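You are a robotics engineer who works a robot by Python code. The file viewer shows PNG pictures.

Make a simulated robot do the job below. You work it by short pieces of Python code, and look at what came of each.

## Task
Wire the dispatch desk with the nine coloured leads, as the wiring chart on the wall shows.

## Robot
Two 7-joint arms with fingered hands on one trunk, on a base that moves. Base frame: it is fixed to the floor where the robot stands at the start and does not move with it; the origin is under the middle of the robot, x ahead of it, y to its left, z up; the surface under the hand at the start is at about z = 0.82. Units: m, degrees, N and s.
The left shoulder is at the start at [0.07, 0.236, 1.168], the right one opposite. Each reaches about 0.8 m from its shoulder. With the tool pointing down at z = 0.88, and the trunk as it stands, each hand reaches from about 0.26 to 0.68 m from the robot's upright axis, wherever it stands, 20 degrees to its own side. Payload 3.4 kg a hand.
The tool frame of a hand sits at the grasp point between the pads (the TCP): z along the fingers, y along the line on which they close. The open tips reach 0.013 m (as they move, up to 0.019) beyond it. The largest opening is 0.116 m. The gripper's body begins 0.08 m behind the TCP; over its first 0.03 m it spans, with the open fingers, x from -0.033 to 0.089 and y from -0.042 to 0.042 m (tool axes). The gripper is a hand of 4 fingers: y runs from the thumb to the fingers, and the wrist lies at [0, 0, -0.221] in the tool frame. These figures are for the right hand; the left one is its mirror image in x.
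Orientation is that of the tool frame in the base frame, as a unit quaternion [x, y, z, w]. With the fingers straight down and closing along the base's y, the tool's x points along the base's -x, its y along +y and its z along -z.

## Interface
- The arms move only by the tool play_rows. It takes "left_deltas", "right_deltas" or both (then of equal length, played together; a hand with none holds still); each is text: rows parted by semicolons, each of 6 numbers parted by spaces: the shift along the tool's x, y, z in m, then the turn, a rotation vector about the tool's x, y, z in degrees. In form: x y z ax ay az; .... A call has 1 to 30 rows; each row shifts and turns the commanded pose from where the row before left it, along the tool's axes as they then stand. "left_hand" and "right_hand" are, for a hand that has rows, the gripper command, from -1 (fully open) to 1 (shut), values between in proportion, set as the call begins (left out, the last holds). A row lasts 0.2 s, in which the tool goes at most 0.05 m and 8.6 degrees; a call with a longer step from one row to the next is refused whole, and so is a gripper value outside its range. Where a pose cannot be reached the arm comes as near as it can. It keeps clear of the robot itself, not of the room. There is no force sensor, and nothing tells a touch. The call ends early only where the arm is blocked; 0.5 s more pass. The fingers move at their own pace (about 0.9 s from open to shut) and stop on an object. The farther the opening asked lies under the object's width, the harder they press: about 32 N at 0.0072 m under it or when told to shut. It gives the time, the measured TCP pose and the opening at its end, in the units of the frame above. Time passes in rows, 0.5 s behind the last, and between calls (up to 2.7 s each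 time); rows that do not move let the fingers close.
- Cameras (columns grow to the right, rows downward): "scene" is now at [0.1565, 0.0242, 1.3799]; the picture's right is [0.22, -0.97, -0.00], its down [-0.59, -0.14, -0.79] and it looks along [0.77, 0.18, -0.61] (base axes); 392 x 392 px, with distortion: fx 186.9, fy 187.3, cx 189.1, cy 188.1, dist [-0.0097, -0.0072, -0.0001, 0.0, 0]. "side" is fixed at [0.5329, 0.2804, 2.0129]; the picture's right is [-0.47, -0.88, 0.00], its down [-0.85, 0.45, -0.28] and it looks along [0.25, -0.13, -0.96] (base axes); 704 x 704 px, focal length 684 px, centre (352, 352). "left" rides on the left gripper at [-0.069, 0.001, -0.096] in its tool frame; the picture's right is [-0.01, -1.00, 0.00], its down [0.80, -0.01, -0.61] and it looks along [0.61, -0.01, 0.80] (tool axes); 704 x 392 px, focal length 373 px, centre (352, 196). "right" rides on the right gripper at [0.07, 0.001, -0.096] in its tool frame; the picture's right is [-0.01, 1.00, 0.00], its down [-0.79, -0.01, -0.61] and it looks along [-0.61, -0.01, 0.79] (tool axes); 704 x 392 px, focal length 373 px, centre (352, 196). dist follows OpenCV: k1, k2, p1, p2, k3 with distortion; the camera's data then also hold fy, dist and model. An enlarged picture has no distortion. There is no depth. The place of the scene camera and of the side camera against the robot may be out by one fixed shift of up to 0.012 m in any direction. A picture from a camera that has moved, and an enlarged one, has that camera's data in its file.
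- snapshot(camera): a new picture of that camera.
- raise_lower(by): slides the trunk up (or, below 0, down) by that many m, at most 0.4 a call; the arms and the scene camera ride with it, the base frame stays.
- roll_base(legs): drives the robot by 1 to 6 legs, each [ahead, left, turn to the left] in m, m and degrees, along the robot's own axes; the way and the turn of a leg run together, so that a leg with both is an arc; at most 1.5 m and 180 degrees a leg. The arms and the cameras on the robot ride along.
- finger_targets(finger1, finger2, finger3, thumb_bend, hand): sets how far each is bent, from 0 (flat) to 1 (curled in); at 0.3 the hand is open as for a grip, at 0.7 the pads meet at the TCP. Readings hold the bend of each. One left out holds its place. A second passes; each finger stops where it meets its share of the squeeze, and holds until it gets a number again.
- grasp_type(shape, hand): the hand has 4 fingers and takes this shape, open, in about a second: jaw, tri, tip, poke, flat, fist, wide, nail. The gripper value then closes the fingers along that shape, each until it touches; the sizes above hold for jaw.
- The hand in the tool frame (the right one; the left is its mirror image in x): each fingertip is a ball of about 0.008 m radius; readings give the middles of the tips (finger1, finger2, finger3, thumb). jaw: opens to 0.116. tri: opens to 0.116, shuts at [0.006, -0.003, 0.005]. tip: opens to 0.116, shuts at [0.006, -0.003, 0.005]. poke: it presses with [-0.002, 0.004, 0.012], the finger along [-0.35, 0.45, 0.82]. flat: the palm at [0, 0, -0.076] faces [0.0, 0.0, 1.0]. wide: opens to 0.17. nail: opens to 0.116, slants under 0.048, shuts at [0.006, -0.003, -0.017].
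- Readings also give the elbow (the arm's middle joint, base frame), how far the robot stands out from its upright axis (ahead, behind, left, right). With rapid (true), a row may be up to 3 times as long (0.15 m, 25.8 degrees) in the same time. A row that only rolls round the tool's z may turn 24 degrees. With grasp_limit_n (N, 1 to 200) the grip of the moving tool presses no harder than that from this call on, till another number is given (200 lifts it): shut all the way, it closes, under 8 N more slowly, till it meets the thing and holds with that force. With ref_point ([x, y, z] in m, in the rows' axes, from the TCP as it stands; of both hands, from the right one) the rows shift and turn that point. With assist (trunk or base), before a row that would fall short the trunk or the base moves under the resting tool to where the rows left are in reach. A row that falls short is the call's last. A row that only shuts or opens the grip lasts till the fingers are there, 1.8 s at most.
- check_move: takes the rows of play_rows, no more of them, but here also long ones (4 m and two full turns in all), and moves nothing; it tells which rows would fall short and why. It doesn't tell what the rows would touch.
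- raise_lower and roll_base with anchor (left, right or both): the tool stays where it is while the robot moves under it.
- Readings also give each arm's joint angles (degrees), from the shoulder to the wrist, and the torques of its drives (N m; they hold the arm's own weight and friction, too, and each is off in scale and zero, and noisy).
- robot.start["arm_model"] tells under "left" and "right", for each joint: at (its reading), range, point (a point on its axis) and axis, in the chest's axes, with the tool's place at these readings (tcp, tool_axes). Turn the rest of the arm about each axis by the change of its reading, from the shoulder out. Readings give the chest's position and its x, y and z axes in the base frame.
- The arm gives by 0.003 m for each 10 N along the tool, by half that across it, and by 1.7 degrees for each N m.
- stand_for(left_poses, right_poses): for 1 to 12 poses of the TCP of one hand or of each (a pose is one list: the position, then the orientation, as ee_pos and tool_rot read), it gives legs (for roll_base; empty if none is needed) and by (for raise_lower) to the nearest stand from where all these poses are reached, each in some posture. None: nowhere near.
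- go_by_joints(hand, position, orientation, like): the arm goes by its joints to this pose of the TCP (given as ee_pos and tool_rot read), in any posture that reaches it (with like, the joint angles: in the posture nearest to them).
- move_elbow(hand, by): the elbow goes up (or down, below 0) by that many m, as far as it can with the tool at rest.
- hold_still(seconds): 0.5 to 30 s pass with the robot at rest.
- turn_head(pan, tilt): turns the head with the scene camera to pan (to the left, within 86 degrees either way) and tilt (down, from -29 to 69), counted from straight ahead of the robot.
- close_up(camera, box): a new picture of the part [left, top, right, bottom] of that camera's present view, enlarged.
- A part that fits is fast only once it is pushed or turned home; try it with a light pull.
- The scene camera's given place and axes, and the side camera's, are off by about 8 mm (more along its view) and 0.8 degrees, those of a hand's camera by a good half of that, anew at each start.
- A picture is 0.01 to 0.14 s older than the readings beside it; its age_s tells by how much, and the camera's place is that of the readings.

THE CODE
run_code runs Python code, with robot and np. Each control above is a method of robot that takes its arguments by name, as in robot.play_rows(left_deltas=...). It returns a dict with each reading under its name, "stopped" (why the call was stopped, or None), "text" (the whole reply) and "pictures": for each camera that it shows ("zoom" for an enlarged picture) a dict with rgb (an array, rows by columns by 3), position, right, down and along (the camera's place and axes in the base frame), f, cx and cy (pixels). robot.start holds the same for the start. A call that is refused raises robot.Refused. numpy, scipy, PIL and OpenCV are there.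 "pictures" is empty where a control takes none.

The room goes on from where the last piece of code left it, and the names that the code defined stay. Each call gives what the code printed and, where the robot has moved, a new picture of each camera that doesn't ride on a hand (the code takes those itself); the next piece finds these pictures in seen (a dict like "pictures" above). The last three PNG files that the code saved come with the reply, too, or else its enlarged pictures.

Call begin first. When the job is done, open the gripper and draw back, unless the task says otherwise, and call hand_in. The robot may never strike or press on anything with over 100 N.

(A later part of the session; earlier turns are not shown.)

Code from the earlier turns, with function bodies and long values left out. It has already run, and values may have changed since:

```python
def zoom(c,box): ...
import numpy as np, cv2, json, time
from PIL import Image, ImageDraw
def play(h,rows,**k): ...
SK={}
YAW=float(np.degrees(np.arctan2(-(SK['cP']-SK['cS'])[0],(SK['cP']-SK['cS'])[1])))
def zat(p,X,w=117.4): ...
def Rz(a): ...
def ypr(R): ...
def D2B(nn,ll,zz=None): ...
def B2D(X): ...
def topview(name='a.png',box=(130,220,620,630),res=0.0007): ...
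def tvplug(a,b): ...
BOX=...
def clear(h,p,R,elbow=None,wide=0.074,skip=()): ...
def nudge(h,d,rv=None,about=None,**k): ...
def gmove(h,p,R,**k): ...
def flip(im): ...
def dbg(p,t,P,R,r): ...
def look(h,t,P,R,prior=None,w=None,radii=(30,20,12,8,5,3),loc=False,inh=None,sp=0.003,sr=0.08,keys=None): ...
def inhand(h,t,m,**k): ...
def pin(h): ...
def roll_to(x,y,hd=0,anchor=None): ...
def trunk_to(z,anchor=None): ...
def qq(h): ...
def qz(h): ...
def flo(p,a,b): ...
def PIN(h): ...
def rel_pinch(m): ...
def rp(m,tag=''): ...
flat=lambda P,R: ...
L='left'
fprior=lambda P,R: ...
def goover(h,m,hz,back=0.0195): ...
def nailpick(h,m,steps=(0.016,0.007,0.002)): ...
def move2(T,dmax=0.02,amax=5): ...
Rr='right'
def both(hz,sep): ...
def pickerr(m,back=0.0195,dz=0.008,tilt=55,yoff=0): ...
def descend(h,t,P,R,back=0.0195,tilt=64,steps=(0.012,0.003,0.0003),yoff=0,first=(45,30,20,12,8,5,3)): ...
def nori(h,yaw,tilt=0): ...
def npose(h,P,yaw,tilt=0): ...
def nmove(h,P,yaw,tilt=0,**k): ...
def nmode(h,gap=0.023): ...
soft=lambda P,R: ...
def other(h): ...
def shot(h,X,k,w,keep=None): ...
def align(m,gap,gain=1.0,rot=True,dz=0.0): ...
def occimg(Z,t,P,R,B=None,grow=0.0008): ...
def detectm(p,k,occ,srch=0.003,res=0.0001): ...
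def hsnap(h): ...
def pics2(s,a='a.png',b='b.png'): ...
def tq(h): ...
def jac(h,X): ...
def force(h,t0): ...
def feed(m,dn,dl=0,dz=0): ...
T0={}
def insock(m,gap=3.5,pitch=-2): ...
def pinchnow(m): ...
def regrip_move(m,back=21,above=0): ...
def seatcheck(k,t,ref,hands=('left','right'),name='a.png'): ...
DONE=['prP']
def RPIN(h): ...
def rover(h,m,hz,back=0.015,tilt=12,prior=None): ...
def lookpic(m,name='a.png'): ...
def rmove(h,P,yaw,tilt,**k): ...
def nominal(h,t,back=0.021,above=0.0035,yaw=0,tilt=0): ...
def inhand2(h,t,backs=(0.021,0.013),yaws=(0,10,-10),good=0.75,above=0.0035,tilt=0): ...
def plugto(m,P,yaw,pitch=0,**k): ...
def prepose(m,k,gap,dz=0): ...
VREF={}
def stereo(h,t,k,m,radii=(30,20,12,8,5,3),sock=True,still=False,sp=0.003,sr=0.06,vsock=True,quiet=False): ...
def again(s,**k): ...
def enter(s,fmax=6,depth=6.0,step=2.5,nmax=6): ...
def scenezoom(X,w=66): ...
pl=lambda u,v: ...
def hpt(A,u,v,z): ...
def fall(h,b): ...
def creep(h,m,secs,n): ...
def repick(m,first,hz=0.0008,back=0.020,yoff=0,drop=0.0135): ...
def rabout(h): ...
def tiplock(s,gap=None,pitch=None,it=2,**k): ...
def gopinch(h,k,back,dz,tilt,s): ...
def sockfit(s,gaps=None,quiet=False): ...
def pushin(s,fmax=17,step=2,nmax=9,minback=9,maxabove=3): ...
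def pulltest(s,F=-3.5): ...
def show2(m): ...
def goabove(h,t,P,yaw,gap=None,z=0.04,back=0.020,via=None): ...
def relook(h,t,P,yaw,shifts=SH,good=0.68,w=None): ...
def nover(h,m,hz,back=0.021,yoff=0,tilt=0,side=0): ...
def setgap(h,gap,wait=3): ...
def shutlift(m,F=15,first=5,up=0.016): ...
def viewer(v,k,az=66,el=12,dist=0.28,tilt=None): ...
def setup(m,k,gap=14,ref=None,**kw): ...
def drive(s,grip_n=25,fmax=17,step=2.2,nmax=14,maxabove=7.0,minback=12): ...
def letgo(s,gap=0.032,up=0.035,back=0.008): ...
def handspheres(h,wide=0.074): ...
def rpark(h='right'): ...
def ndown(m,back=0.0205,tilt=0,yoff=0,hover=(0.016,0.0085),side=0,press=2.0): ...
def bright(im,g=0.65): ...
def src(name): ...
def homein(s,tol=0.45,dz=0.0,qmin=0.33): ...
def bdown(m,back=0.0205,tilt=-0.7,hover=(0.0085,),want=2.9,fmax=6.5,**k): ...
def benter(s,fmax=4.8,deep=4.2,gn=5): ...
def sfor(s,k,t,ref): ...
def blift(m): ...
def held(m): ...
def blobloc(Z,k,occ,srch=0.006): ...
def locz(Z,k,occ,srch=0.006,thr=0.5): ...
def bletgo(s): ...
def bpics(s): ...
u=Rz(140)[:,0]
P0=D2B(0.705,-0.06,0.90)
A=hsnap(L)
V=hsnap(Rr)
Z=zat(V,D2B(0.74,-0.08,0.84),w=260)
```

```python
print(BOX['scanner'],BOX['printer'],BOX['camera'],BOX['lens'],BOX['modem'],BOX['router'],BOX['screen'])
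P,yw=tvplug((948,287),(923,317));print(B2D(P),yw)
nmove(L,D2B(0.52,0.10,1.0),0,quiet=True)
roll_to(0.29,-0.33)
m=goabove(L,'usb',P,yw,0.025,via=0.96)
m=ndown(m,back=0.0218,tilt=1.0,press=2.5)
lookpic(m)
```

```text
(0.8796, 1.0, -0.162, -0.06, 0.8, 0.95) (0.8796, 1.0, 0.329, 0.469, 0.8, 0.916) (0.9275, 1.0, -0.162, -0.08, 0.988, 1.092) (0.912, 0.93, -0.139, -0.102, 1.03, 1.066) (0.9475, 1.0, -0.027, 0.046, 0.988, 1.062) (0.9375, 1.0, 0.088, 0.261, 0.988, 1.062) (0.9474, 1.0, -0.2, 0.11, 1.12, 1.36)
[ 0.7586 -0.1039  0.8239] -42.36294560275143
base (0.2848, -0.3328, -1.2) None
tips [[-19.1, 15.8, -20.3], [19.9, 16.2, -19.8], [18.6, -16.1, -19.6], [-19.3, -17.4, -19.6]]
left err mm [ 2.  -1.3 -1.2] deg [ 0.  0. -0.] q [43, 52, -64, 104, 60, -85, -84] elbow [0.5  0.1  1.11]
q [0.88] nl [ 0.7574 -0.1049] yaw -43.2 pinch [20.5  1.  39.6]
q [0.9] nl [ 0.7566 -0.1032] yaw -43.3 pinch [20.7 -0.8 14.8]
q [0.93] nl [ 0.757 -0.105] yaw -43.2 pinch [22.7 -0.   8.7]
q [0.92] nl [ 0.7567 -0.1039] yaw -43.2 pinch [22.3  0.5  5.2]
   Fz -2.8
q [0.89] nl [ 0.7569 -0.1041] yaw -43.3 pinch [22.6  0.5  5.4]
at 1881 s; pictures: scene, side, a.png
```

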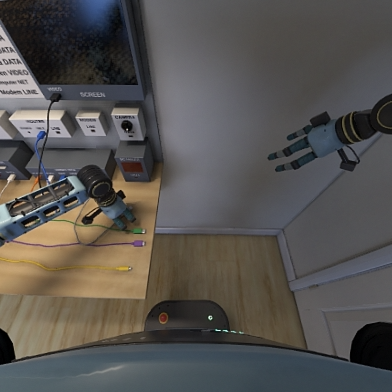

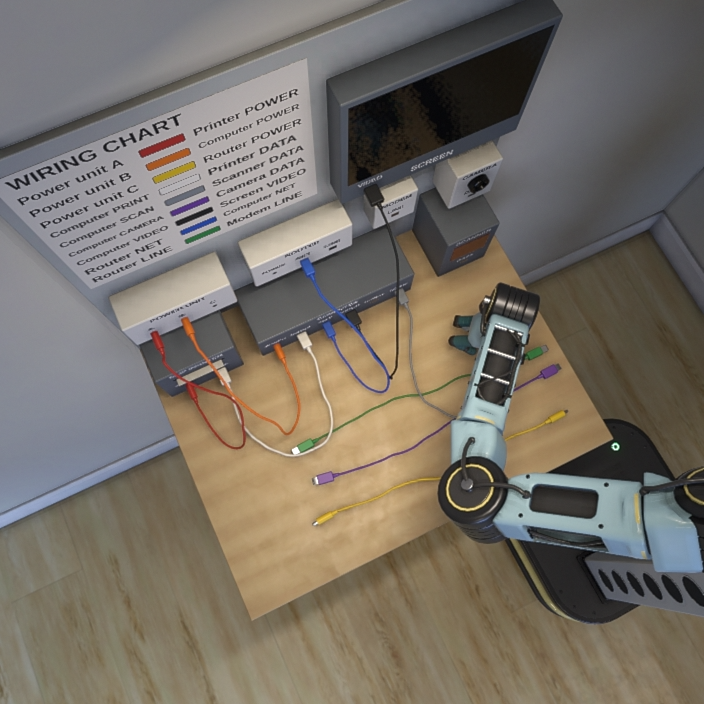

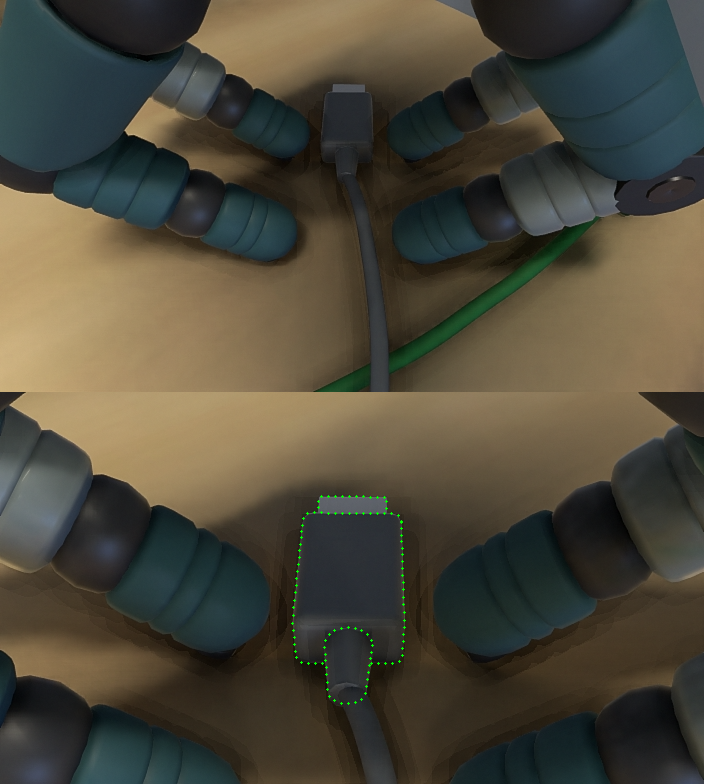

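```python
nudge(L,[0,0,-0.0012],dmax=0.003)
m=shutlift(m,F=16)
lookpic(m,'c.png')
if m['q'][0]>0.5 and rel_pinch(m)[2]<5.6:
    plugto(m,D2B(0.80,-0.108,0.855),-20,quiet=True,dmax=0.02)
    play(L,[[0]*6]*2,grasp_limit_n=22)
    m1=held(m)
    if m1['q'][0]>0.55: m=m1
    print(clear(L,*prepose(m,'sc',-9),wide=0.045))
    s=setup(m,'sc',gap=16,az=70,el=9,dist=0.28)
    pics2(s)
```

```text
[[-19.1, 13.6, -18.3], [18.6, 15.4, -17.4], [18.9, -15.8, -16.8], [-19.4, -11.6, -18.6]]
[[-18.6, 7.1, -17.8], [18.4, 13.3, -18.2], [19.2, -13.8, -17.9], [-18.6, -5.0, -17.6]]
in hand q [0.87] pinch [22.39  0.2   5.4 ] yaw/pitch/roll in hand [ 1.54  2.52 -0.44]
1887.4 [0.81] [21.85  0.12  4.54] [-20.32   1.25   0.45] [  7.2  13.3 -13.8  -3.4]
[(-3.4, 'scanner', 13), (-0.0, 'table', 6), (35.2, 'computer', 3)]
viewer [ 0.815 -0.267  0.857] [(50.1, 'table', 6), (94.3, 'scanner', 0)]
left [ 0.8 -1.6  0.8] [-0.1  0.   0.2] [47, 34, -61, 82, 54, -84, -53]
right [ 1.6 -1.3  1.6] [0.2 0.1 0.2] [50, 23, -72, 82, 66, -50, -112]
q [0.69, 0.45] sock 0.68 0.66 False tip [-17.    0.3  -0. ] ypr [ 0.2 -0.8  0.6] pinch [22.5  0.1  5.3]
at 1892 s; pictures: scene, side, c.png, a.png, b.png
```

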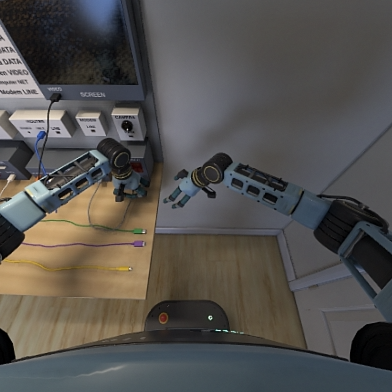

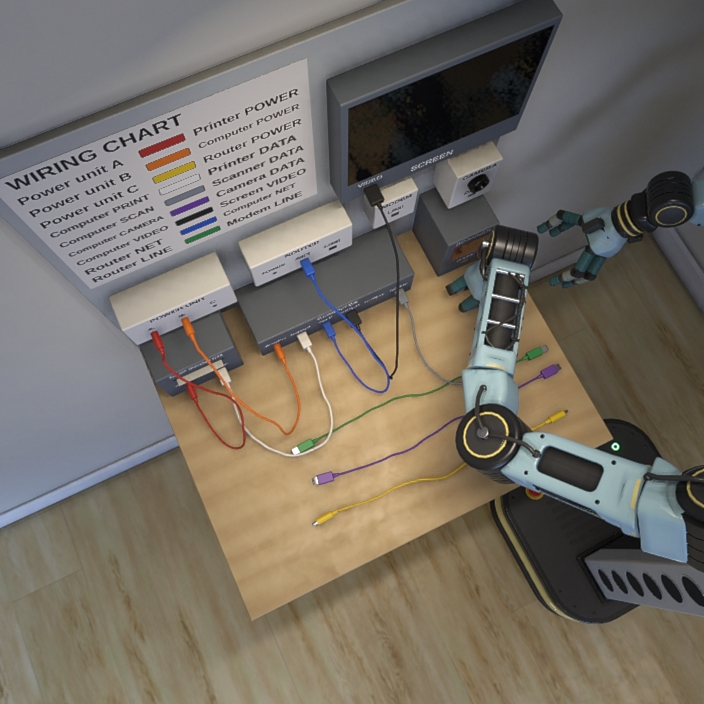

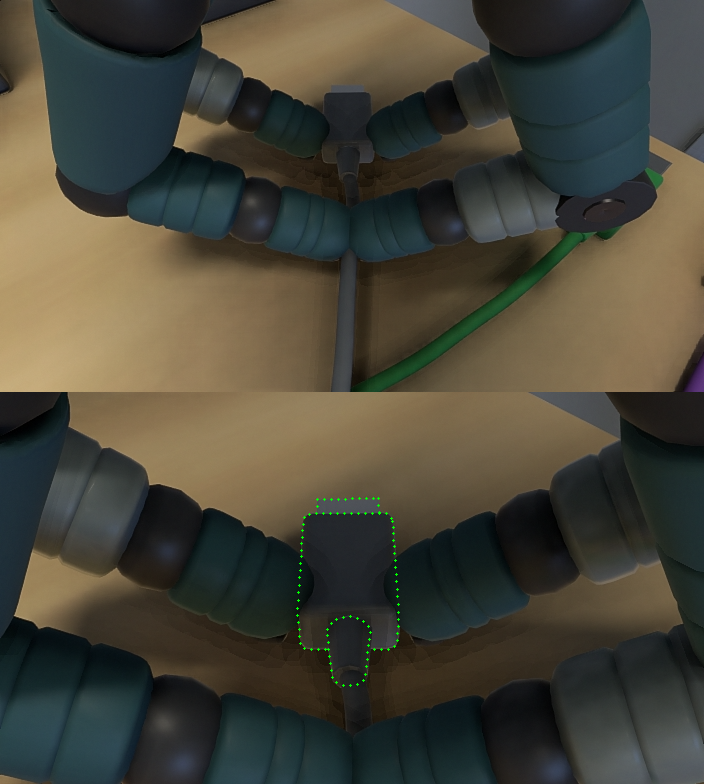

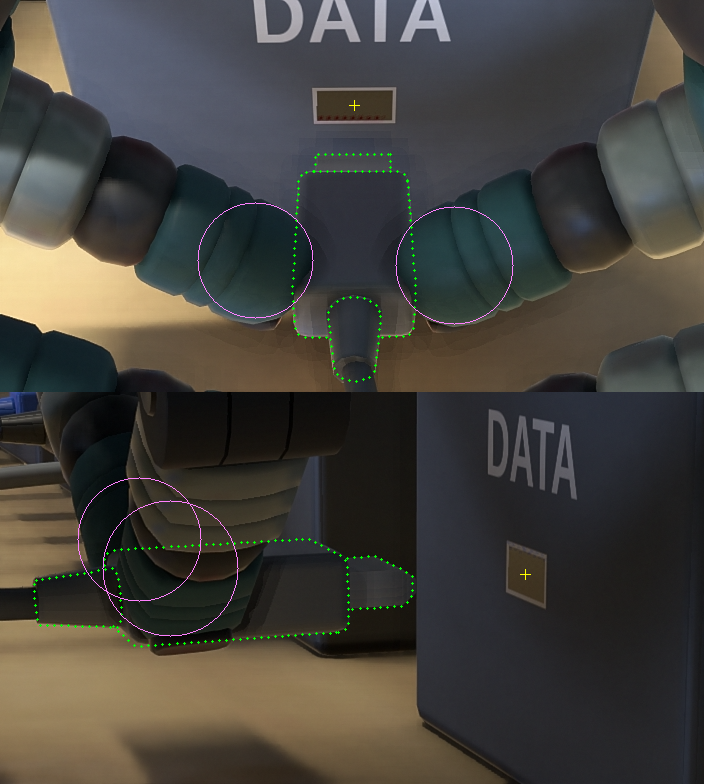

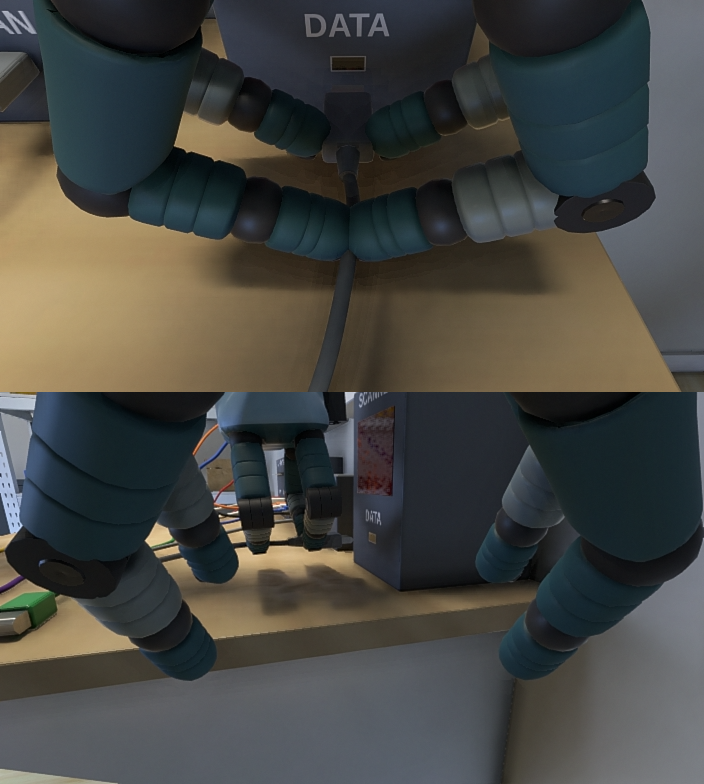

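```python
try:
    s=homein(s,qmin=0.3)
    s=drive(s,grip_n=None,fmax=14,maxabove=7.5)
finally:
    pics2(s);im=np.array(Image.open('a.png'));Image.fromarray(bright(im)).save('a.png')
```

```text
q [0.45, 0.49] sock 0.75 0.55 False tip [-6.9  1.   0.3] ypr [-0.4 -0.3  0.1] pinch [22.   0.1  4.7]
q [0.47, 0.42] sock 0.72 0.69 False tip [-2.4 -1.  -0.8] ypr [-0.4  0.8 -0.7] pinch [21.5  0.2  4.2]
q [0.46, 0.37] sock 0.77 0.62 False tip [-3.3 -0.5 -0.4] ypr [-0.3  0.5 -0.8] pinch [21.7  0.2  4.4]
q [0.45, 0.42] sock 0.74 0.6 False tip [-3.1  0.2  0.9] ypr [-0.3  0.6 -0.8] pinch [22.1  0.2  4.8]
q [0.46, 0.43] sock 0.79 0.58 False tip [-3.8 -0.5  0.2] ypr [-0.3  0.6 -0.6] pinch [21.9  0.2  4.6]
q [0.47, 0.41] sock 0.78 0.64 False tip [-3.  -0.5 -0.7] ypr [-0.4  0.5 -0.9] pinch [21.9  0.2  4.6]
  fed 2.2 moved [1.7 2.5 2. ] F [-0.5  0.3  0.9]
q [0.47, 0.45] sock 0.54 False False tip [-1.1  0.2  0.5] ypr [-0.3  0.6 -0.4] pinch [21.8  0.2  4.5]
  fed 2.2 moved [ 0.4  0.6 -1. ] F [ 1.6  0.3 -0.1]
q [0.45, 0.59] depth 0.3 ypr [0.2 0.2 0.2] pinch [21.5  0.1  4.2] adc [0.6 0.6 0.4]
  fed 2.2 moved [2.7 0.3 1.2] F [ 3.  -0.2  0.2]
q [0.67, 0.59] depth 0.4 ypr [ 0.2  1.1 -0. ] pinch [21.   0.2  3.9] adc [-1.1  1.1 -0.1]
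  fed 2.2 moved [ 1.2  0.2 -2. ] F [6.3 0.9 0.2]
q [0.76, 0.58] depth 2.3 ypr [-0.5  0.  -0.3] pinch [20.8  0.1  3.9] adc [-0.2 -0.4  0.4]
  fed 2.2 moved [ 1.  -1.4  0.4] F [7.9 0.8 0.9]
q [0.77, 0.43] depth 2.3 ypr [-0.9  0.4 -0.4] pinch [20.4  0.   3.6] adc [-0.7  1.5 -0.6]
  fed 2.2 moved [ 2.2 -1.5  0.8] F [11.1 -0.2  0.2]
q [0.71, 0.32] depth 1.7 ypr [ 0.6 -0.4  0.5] pinch [19.7 -0.1  3. ] adc [-2.1  0.7 -1.8]
JAM
at 1899 s; pictures: scene, side, b.png, a.png
```

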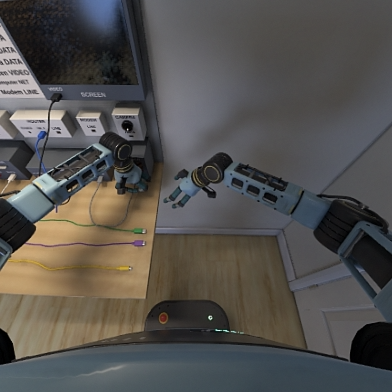

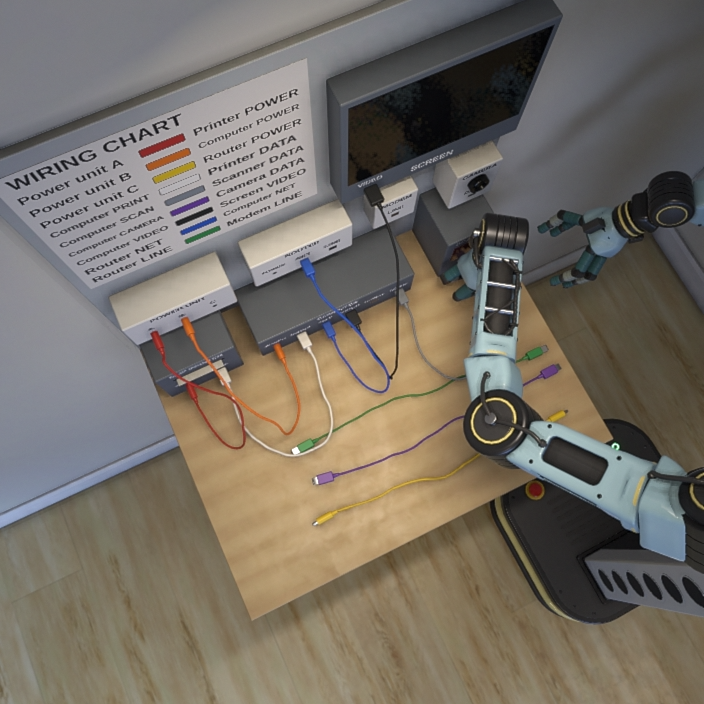

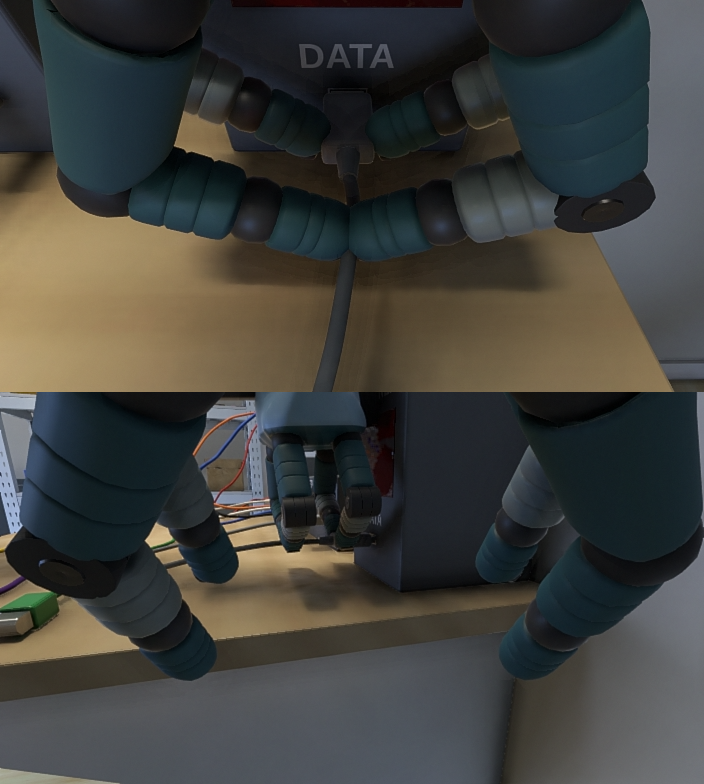

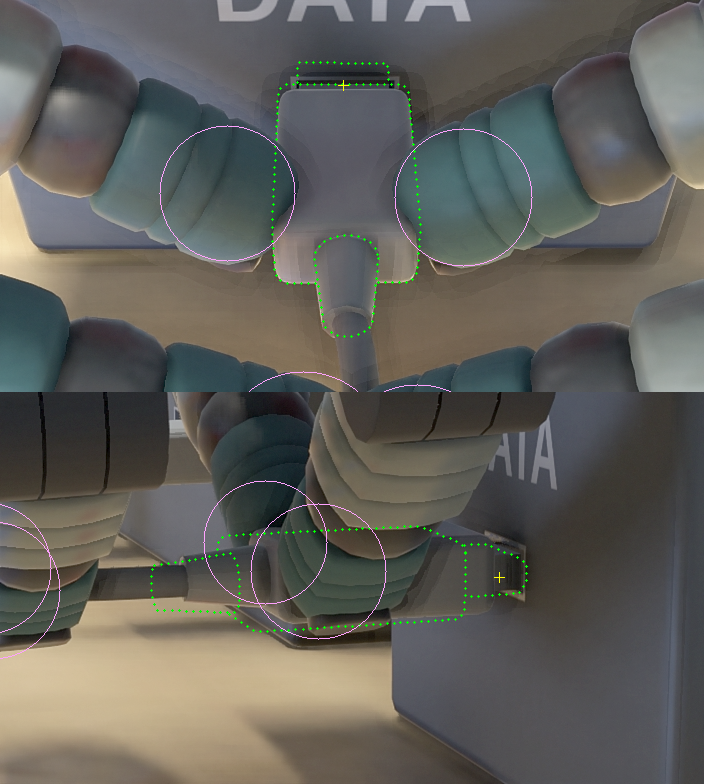

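```python
for i in range(6):
    F=force(L,T0[L]);feed(s,2,-np.clip(F[1],-4,4)*0.06,-np.clip(F[2],-4,4)*0.06)
    if force(L,T0[L])[0]>14.5: break
s['tip']=np.array([9.,0,0]);s=sockfit(s,gaps=(0,-0.8,1.5));bpics(s)
```

```text
fed 2 moved [ 3.8  2.2 -0.4] F [8.2 0.5 0.4]
  fed 2 moved [ 0.4 -0.3 -0.4] F [13.3  0.2 -0.2]
  fed 2 moved [-0.3 -0.9  0.6] F [17.3  0.   0.6]
q [0.78, 0.71] depth 8.5 ypr [-0.   1.  -0.5] pinch [20.  -0.   3.8] adc [-1.3  1.  -0.5]
at 1901 s; pictures: scene, side, a.png
```

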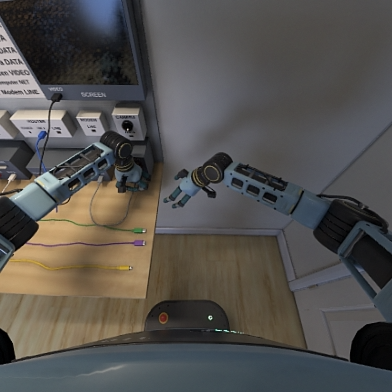

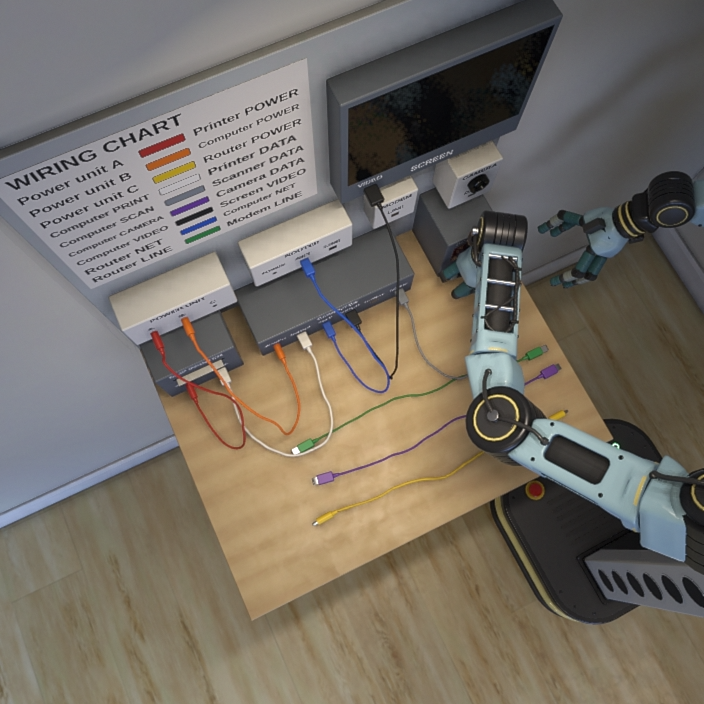

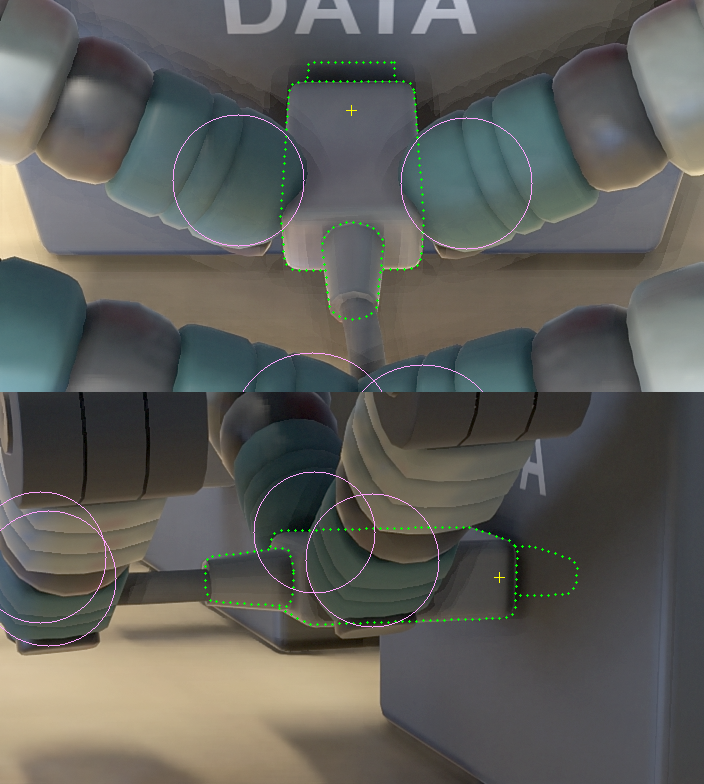

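```python
s=pulltest(s,F=-3)
if s['tip'][0]>7.6:
    s=letgo(s,gap=0.028,up=0.025,back=0.02)
bpics(s)
```

```text
fed -3.5 moved [-0.4 -0.  -0.1] F [9.5 0.2 1. ]
  fed -3.5 moved [ 0.2  0.2 -0.2] F [1.6 0.5 1.3]
  fed -2 moved [-0.4  0.1 -0.1] F [-4.6  0.6  0.4]
q [0.77, 0.6] depth 9.4 ypr [0.  0.6 0. ] pinch [21.7  0.1  4.2] adc [ 1.2  1.3 -0.5]
  fed 1.5 moved [ 0.  0. -0.] F [-3.7  1.   1. ]
q [0.76, 0.58] depth 8.3 ypr [-0.1  1.4 -0.1] pinch [42.5 -0.1 26.5] adc [ 0.7  0.  -1. ]
at 1907 s; pictures: scene, side, a.png
```

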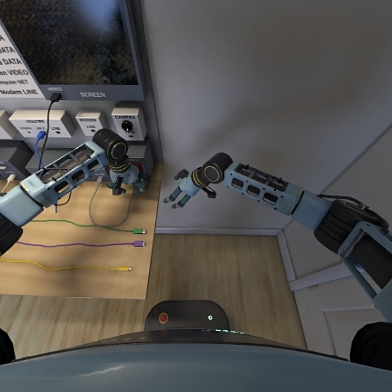

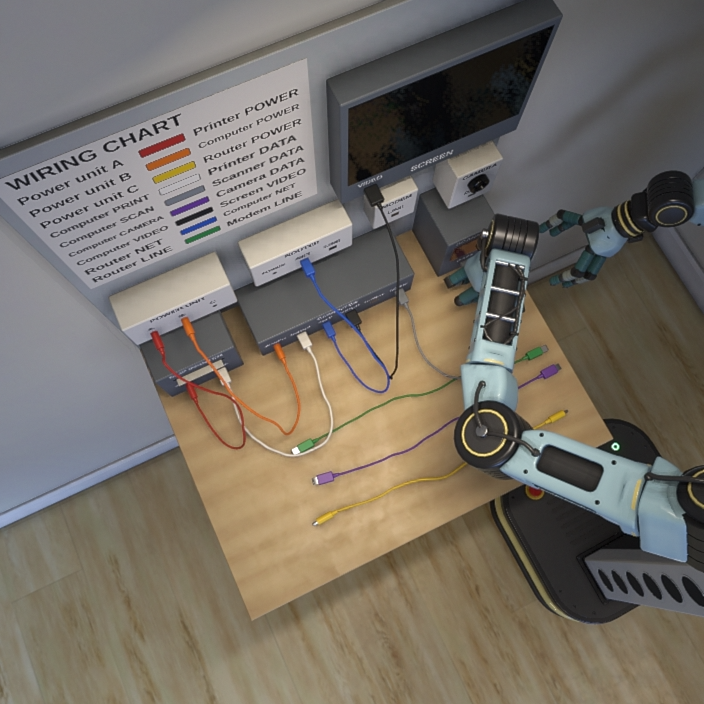

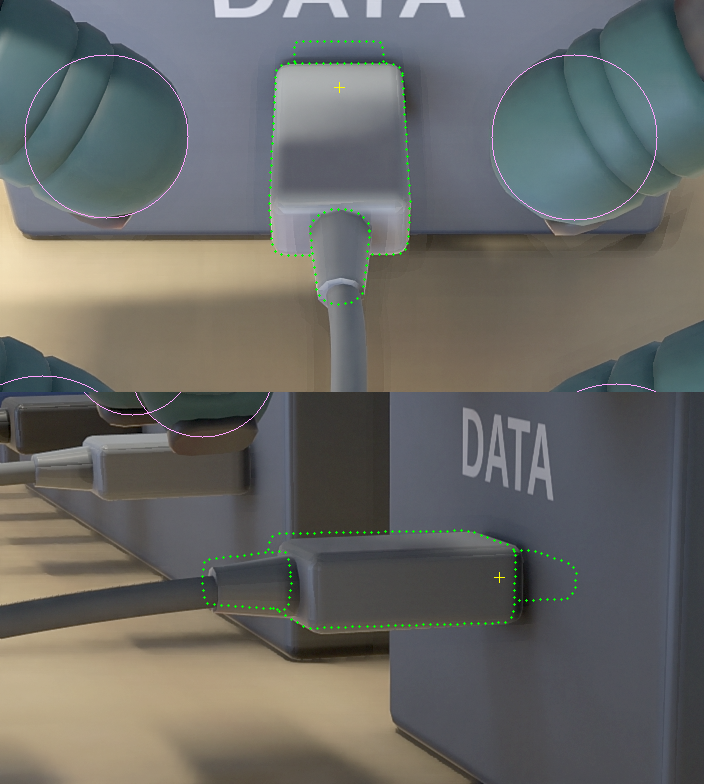

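```python
DONE.append('sc')
nmove(L,D2B(0.76,-0.10,0.94),YAW,quiet=True,dmax=0.025)
gmove(Rr,*rpark(),quiet=True)
nmove(L,D2B(0.64,-0.05,1.03),YAW,quiet=True)
roll_to(0.15,-0.10)
nmove(L,D2B(0.50,0.42,1.05),30,quiet=True)
topview('a.png')
```

```text
base (0.1458, -0.1011, -0.8) None
at 1917 s; pictures: scene, side, a.png
```

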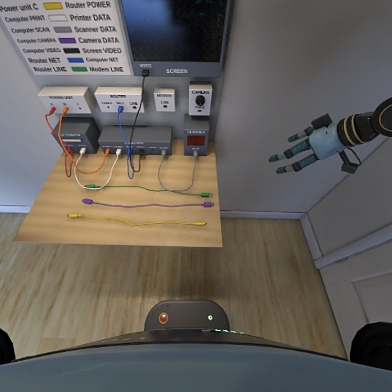

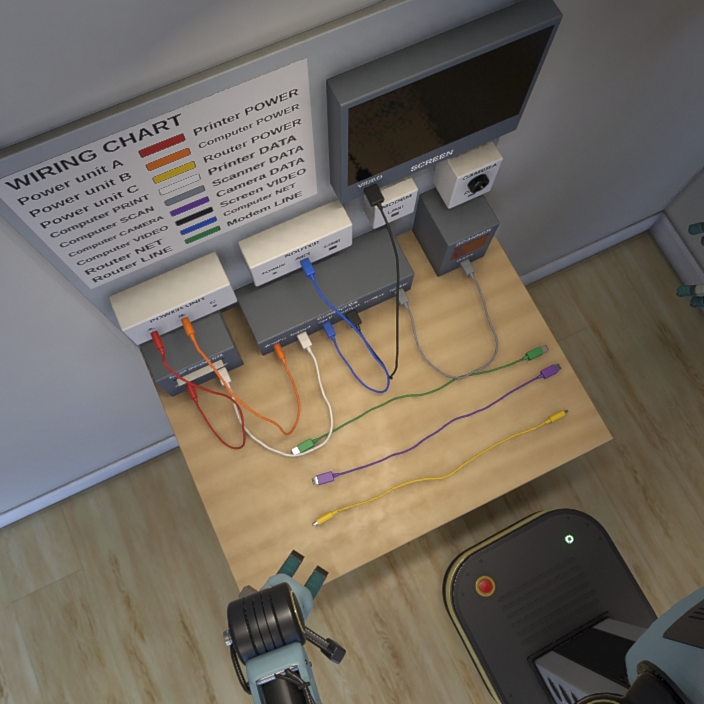

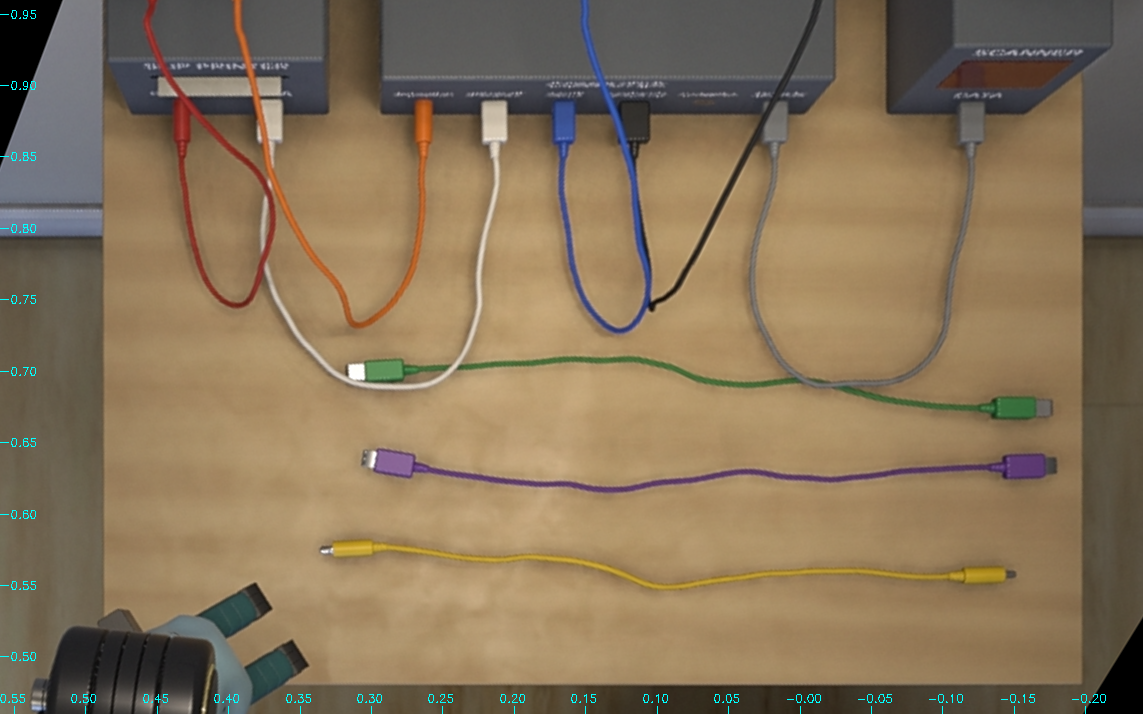

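```python
P,yw=tvplug((1046,466),(1003,467));print(B2D(P),yw)
nmove(L,D2B(0.55,0.15,1.03),-40,quiet=True)
roll_to(0.2,-0.33)
m=goabove(L,'usb',P,yw,0.024,via=0.95)
m=nover(L,m,0.017,back=0.020)
t0=tq(L)
m=nover(L,m,0.0095,back=0.020,side=-0.002);print(force(L,t0))
nudge(L,-m['R'][:,1]*0.018-m['R'][:,0]*0.002,dmax=0.003);print(force(L,t0))
nudge(L,m['R'][:,1]*0.003,dmax=0.003)
m=relook(L,'usb',m['P']-m['R'][:,1]*0.015,ypr(m['R'])[0]-5);lookpic(m)
```

```text
[ 0.6333 -0.1725  0.8239] -91.2251546566166
base (0.2013, -0.3255, -0.8) None
tips [[-19.6, 20.2, -17.0], [18.6, 19.5, -18.3], [18.6, -20.1, -17.7], [-19.2, -20.0, -18.4]]
left err mm [-1.6 -1.5  0.5] deg [-0.3 -0.3  0.1] q [44, 44, -66, 105, 57, -88, -125] elbow [0.43 0.07 1.09]
q [0.89] nl [ 0.6323 -0.1703] yaw -91.1 pinch [18.1 -1.2 37. ]
q [0.87] nl [ 0.6313 -0.1717] yaw -91.1 pinch [22.2 -0.3 19.9]
q [0.88] nl [ 0.6317 -0.1708] yaw -91.0 pinch [18.7  2.   6.9]
[-0.2 -0.  -0.1]
[-0.8  0.1 -0.2]
q [0.91] nl [ 0.6142 -0.1708] yaw -94.1 pinch [20.3  0.6  7.2]
at 1934 s; pictures: scene, side, a.png
```

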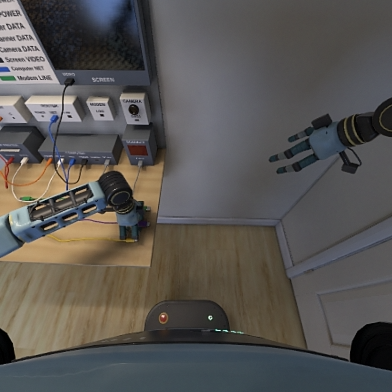

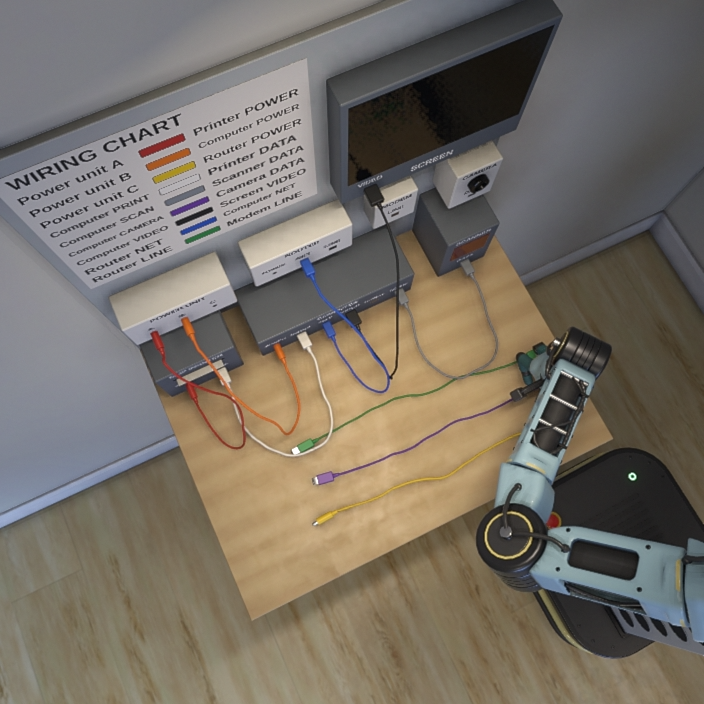

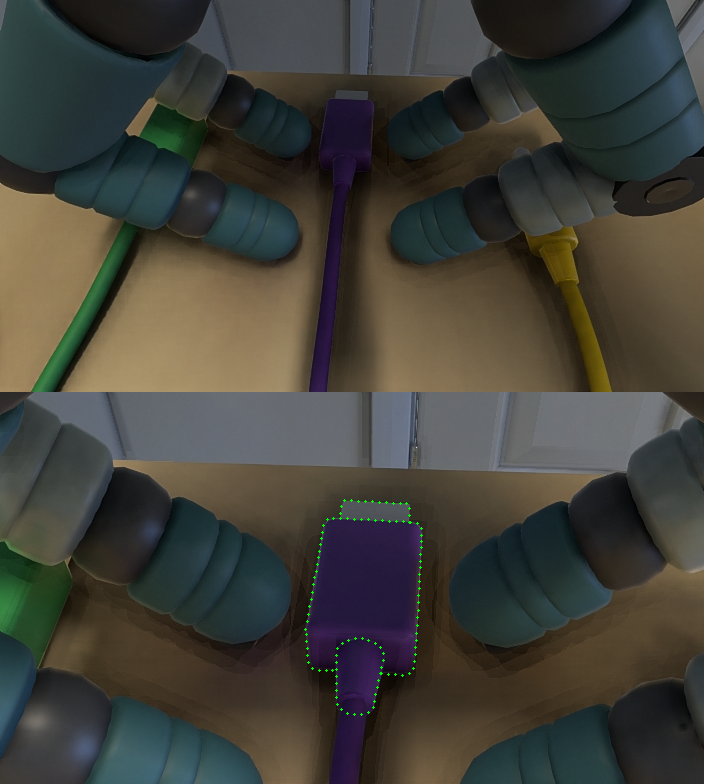

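```python
m=ndown(m,back=0.0222,tilt=1.0,hover=(0.0085,),press=3.5)
m=shutlift(m,F=16)
lookpic(m,'b.png')
if m['q'][0]>0.5 and rel_pinch(m)[2]<5.6:
    plugto(m,D2B(0.62,-0.20,0.855),-92,quiet=True,dmax=0.015)
    plugto(m,D2B(0.625,-0.415,0.86),-92,dmax=0.02)
    m=held(m)
topview('a.png')
```

```text
q [0.87] nl [ 0.6136 -0.1707] yaw -94.4 pinch [22.8 -0.4  8.2]
q [0.89] nl [ 0.6133 -0.1721] yaw -94.4 pinch [22.  -0.1  5.3]
   Fz 0.7
   Fz -1.1
   Fz -2.1
   Fz -8.2
q [0.86] nl [ 0.6146 -0.1726] yaw -94.5 pinch [22.6 -0.8  5.2]
[[-18.9, 11.0, -17.7], [18.7, 16.1, -16.9], [19.3, -14.8, -17.5], [-18.9, -9.9, -17.8]]
[[-19.1, 8.0, -19.2], [19.5, 14.0, -18.9], [19.6, -13.2, -18.2], [-18.3, -5.1, -19.2]]
in hand q [0.82] pinch [22.    0.13  4.11] yaw/pitch/roll in hand [ 2.32  2.82 -0.38]
left err mm [-0.2 -0.5  0.4] deg [-0.2 -0.1 -0. ] q [49, 3, -75, 80, 48, -90, -113] elbow [ 0.49 -0.11  1.07]
1947.4 [0.79] [22.31  0.21  4.19] [-92.02   0.72  -0.33] [  8.   14.  -13.2  -5.1]
at 1949 s; pictures: scene, side, b.png, a.png
```

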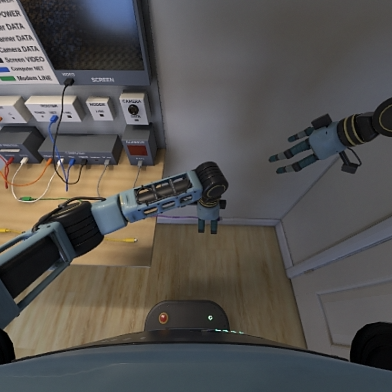

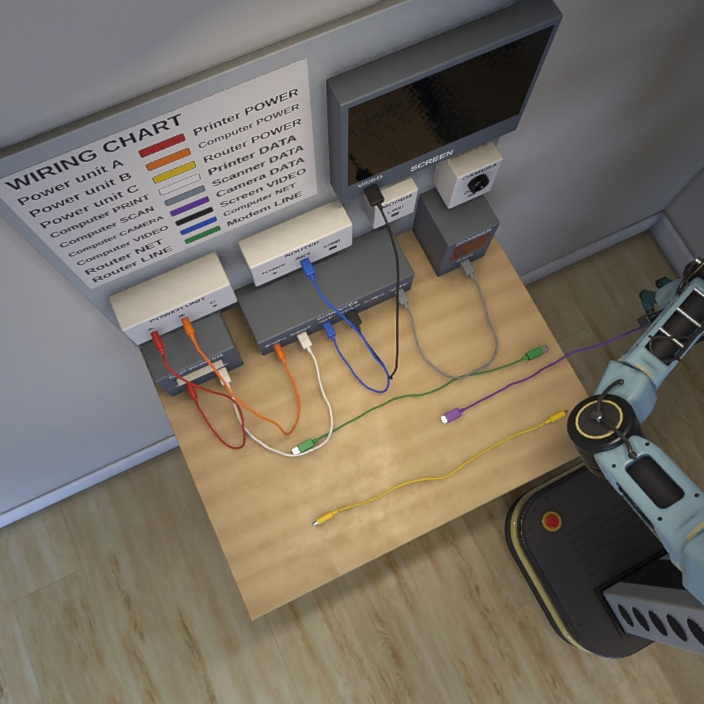

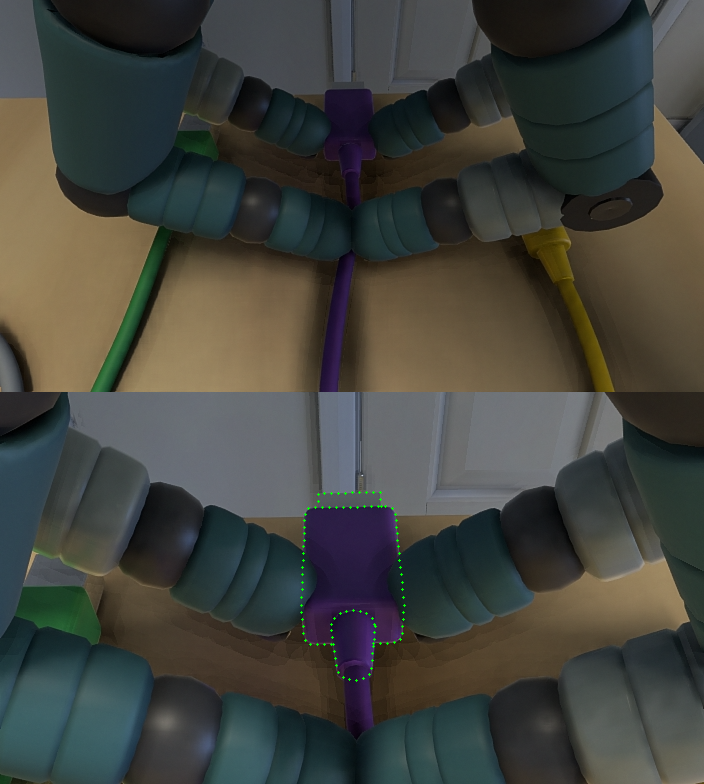

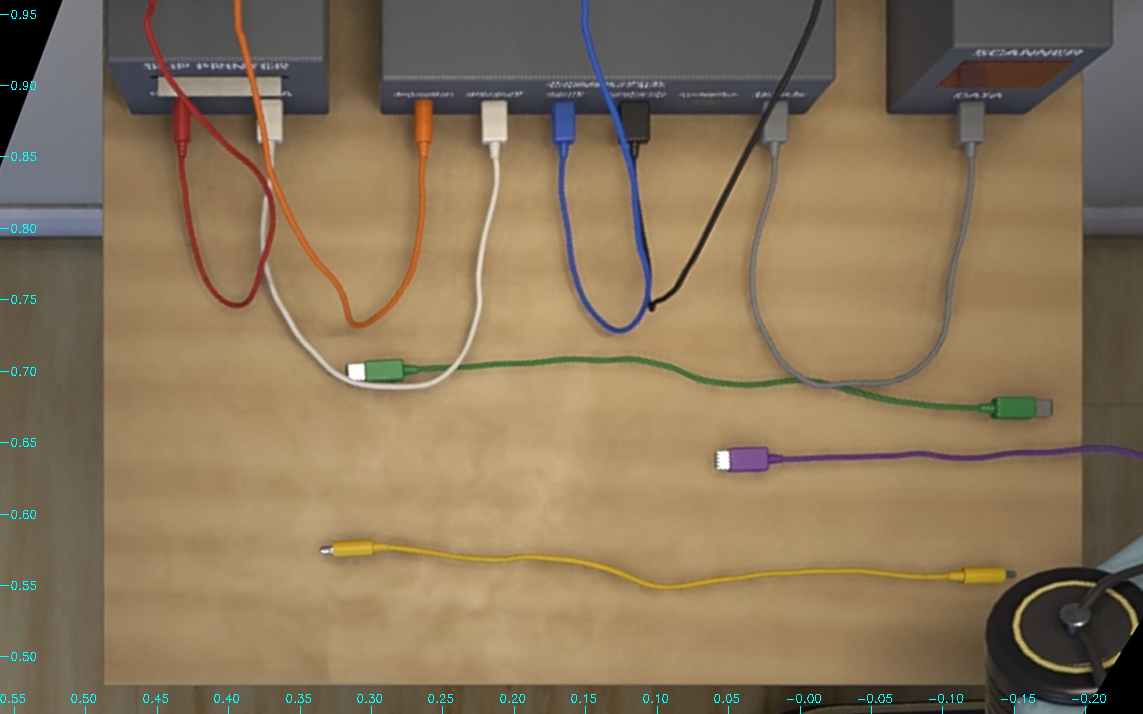

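```python
plugto(m,D2B(0.63,-0.335,0.98),-75,quiet=True,dmax=0.025)
roll_to(0.29,-0.33)
plugto(m,D2B(0.80,-0.22,1.03),-35,quiet=True,dmax=0.03)
plugto(m,D2B(0.865,-0.135,1.012),YAW,dmax=0.025)
play(L,[[0]*6]*2,grasp_limit_n=22)
m1=held(m)
if m1['q'][0]>0.55: m=m1
print(clear(L,*prepose(m,'cam',-9),wide=0.045))
s=setup(m,'cam',gap=20,az=74,el=6,dist=0.28,tilt=30)
pics2(s)
```

```text
base (0.2909, -0.3313, -1.1) None
left err mm [-1.7 -0.5  0.5] deg [-0.1 -0.2 -0.2] q [67, 35, -63, 90, 68, -101, -46] elbow [0.59 0.04 1.16]
1962.6 [0.85] [24.25  0.12  6.  ] [-2.8  -0.85  0.03] [  6.6  14.  -13.2  -3.8]
[(-1.1, 'camera', 13), (13.6, 'lens', 5), (19.1, 'screen', 14)]
viewer [ 0.873 -0.287  0.99 ] [(47.1, 'wall', 1), (107.9, 'scanner', 6)]
left [-1.9  0.7 -0.5] [ 0.2 -0.  -0.1] [69, 32, -63, 80, 68, -100, -52]
right [-0.2 -1.8  0.1] [ 0.  -0.  -0.3] [66, 19, -64, 75, 76, -73, -117]
q [0.83, 0.78] sock 0.86 0.66 False tip [-20.4   0.3   0.4] ypr [-0.2  0.4 -1.2] pinch [22.5  0.2  4.8]
at 1971 s; pictures: scene, side, a.png, b.png
```

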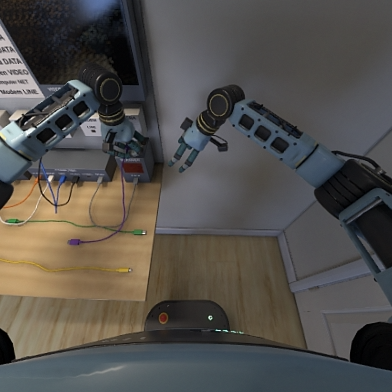

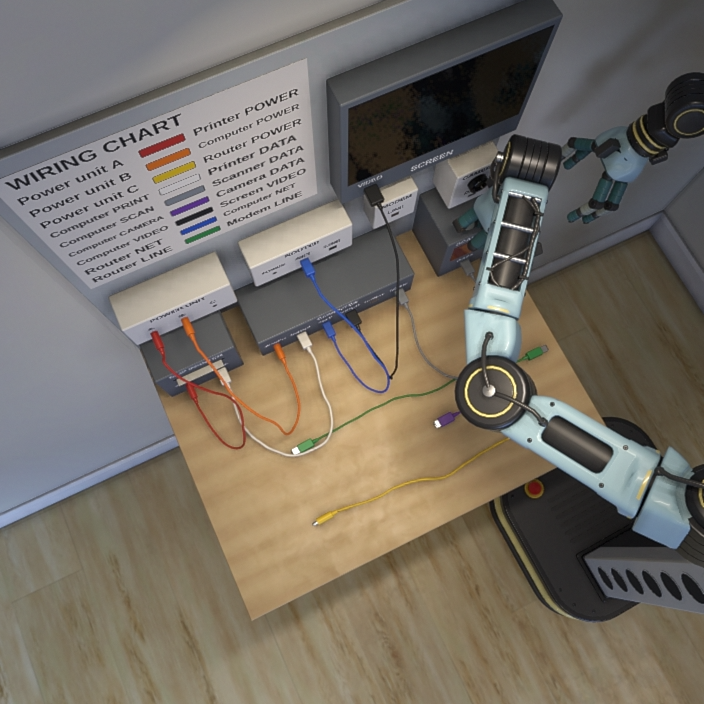

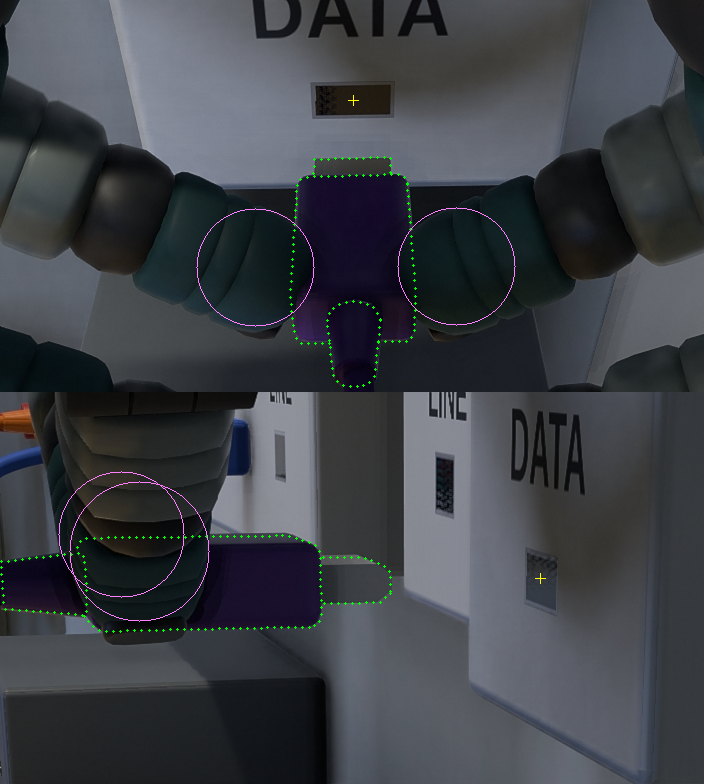

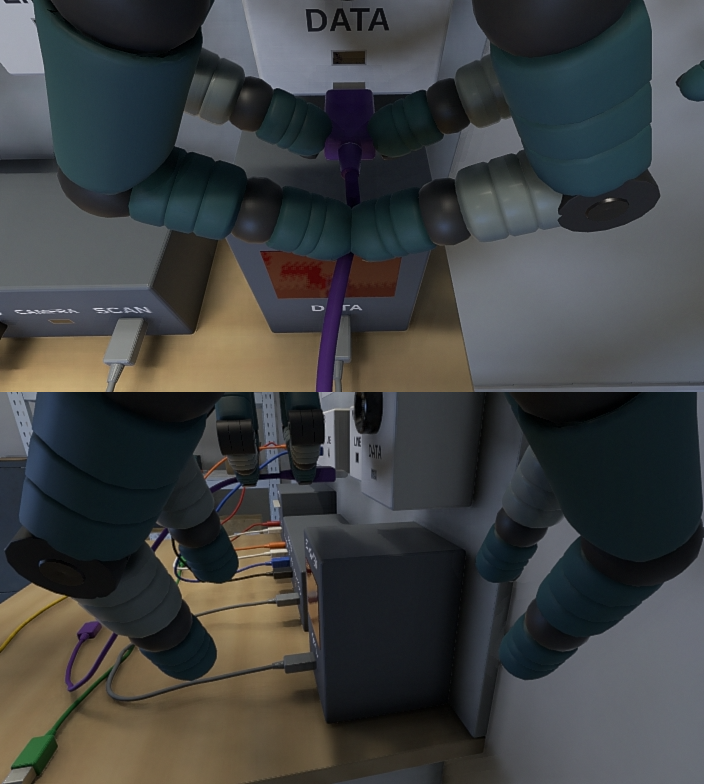

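```python
VREF['cam']='mL'
s=stereo(L,'usb','cam',{k:s[k] for k in ('Pt','Rt','t','h')},radii=(30,20,12,8,5,3))
try: s=homein(s,qmin=0.33)
finally:
    bpics(s)
    z=zoom('scene',[85,75,165,155]);Image.fromarray(cv2.resize(z['rgb'],None,fx=1.5,fy=1.5)).save('b.png')
    V=hsnap(Rr);Z=zat(V,SK['cam']+[-0.02,0,0.03],w=240);Image.fromarray(bright(flip(Z['rgb']) if V['down'][2]>0 else Z['rgb'])).save('c.png')
```

```text
q [0.55, 0.67] sock 0.86 0.67 False tip [-20.3   0.1  -0.1] ypr [-0.6  0.6 -4.8] pinch [22.7  0.2  5.2]
q [0.81, 0.73] sock 0.85 0.55 True tip [-8.6 -0.2  1.3] ypr [ 0.4 -0.2  5.4] pinch [23.   0.1  5. ]
q [0.89, 0.65] sock 0.75 False True tip [-2.9 -1.6  0.1] ypr [-0.2  0.  -0.2] pinch [22.5  0.2  4.6]
q [0.77, 0.66] sock 0.83 False True tip [-3.6  0.  -0.6] ypr [-0.4 -0.1  0.1] pinch [21.9  0.2  4.3]
q [0.76, 0.7] sock 0.83 False True tip [-3.2  0.4 -0.4] ypr [-0.4  0.1  0. ] pinch [21.9  0.2  4.3]
at 1995 s; pictures: scene, side, a.png, b.png, c.png
```

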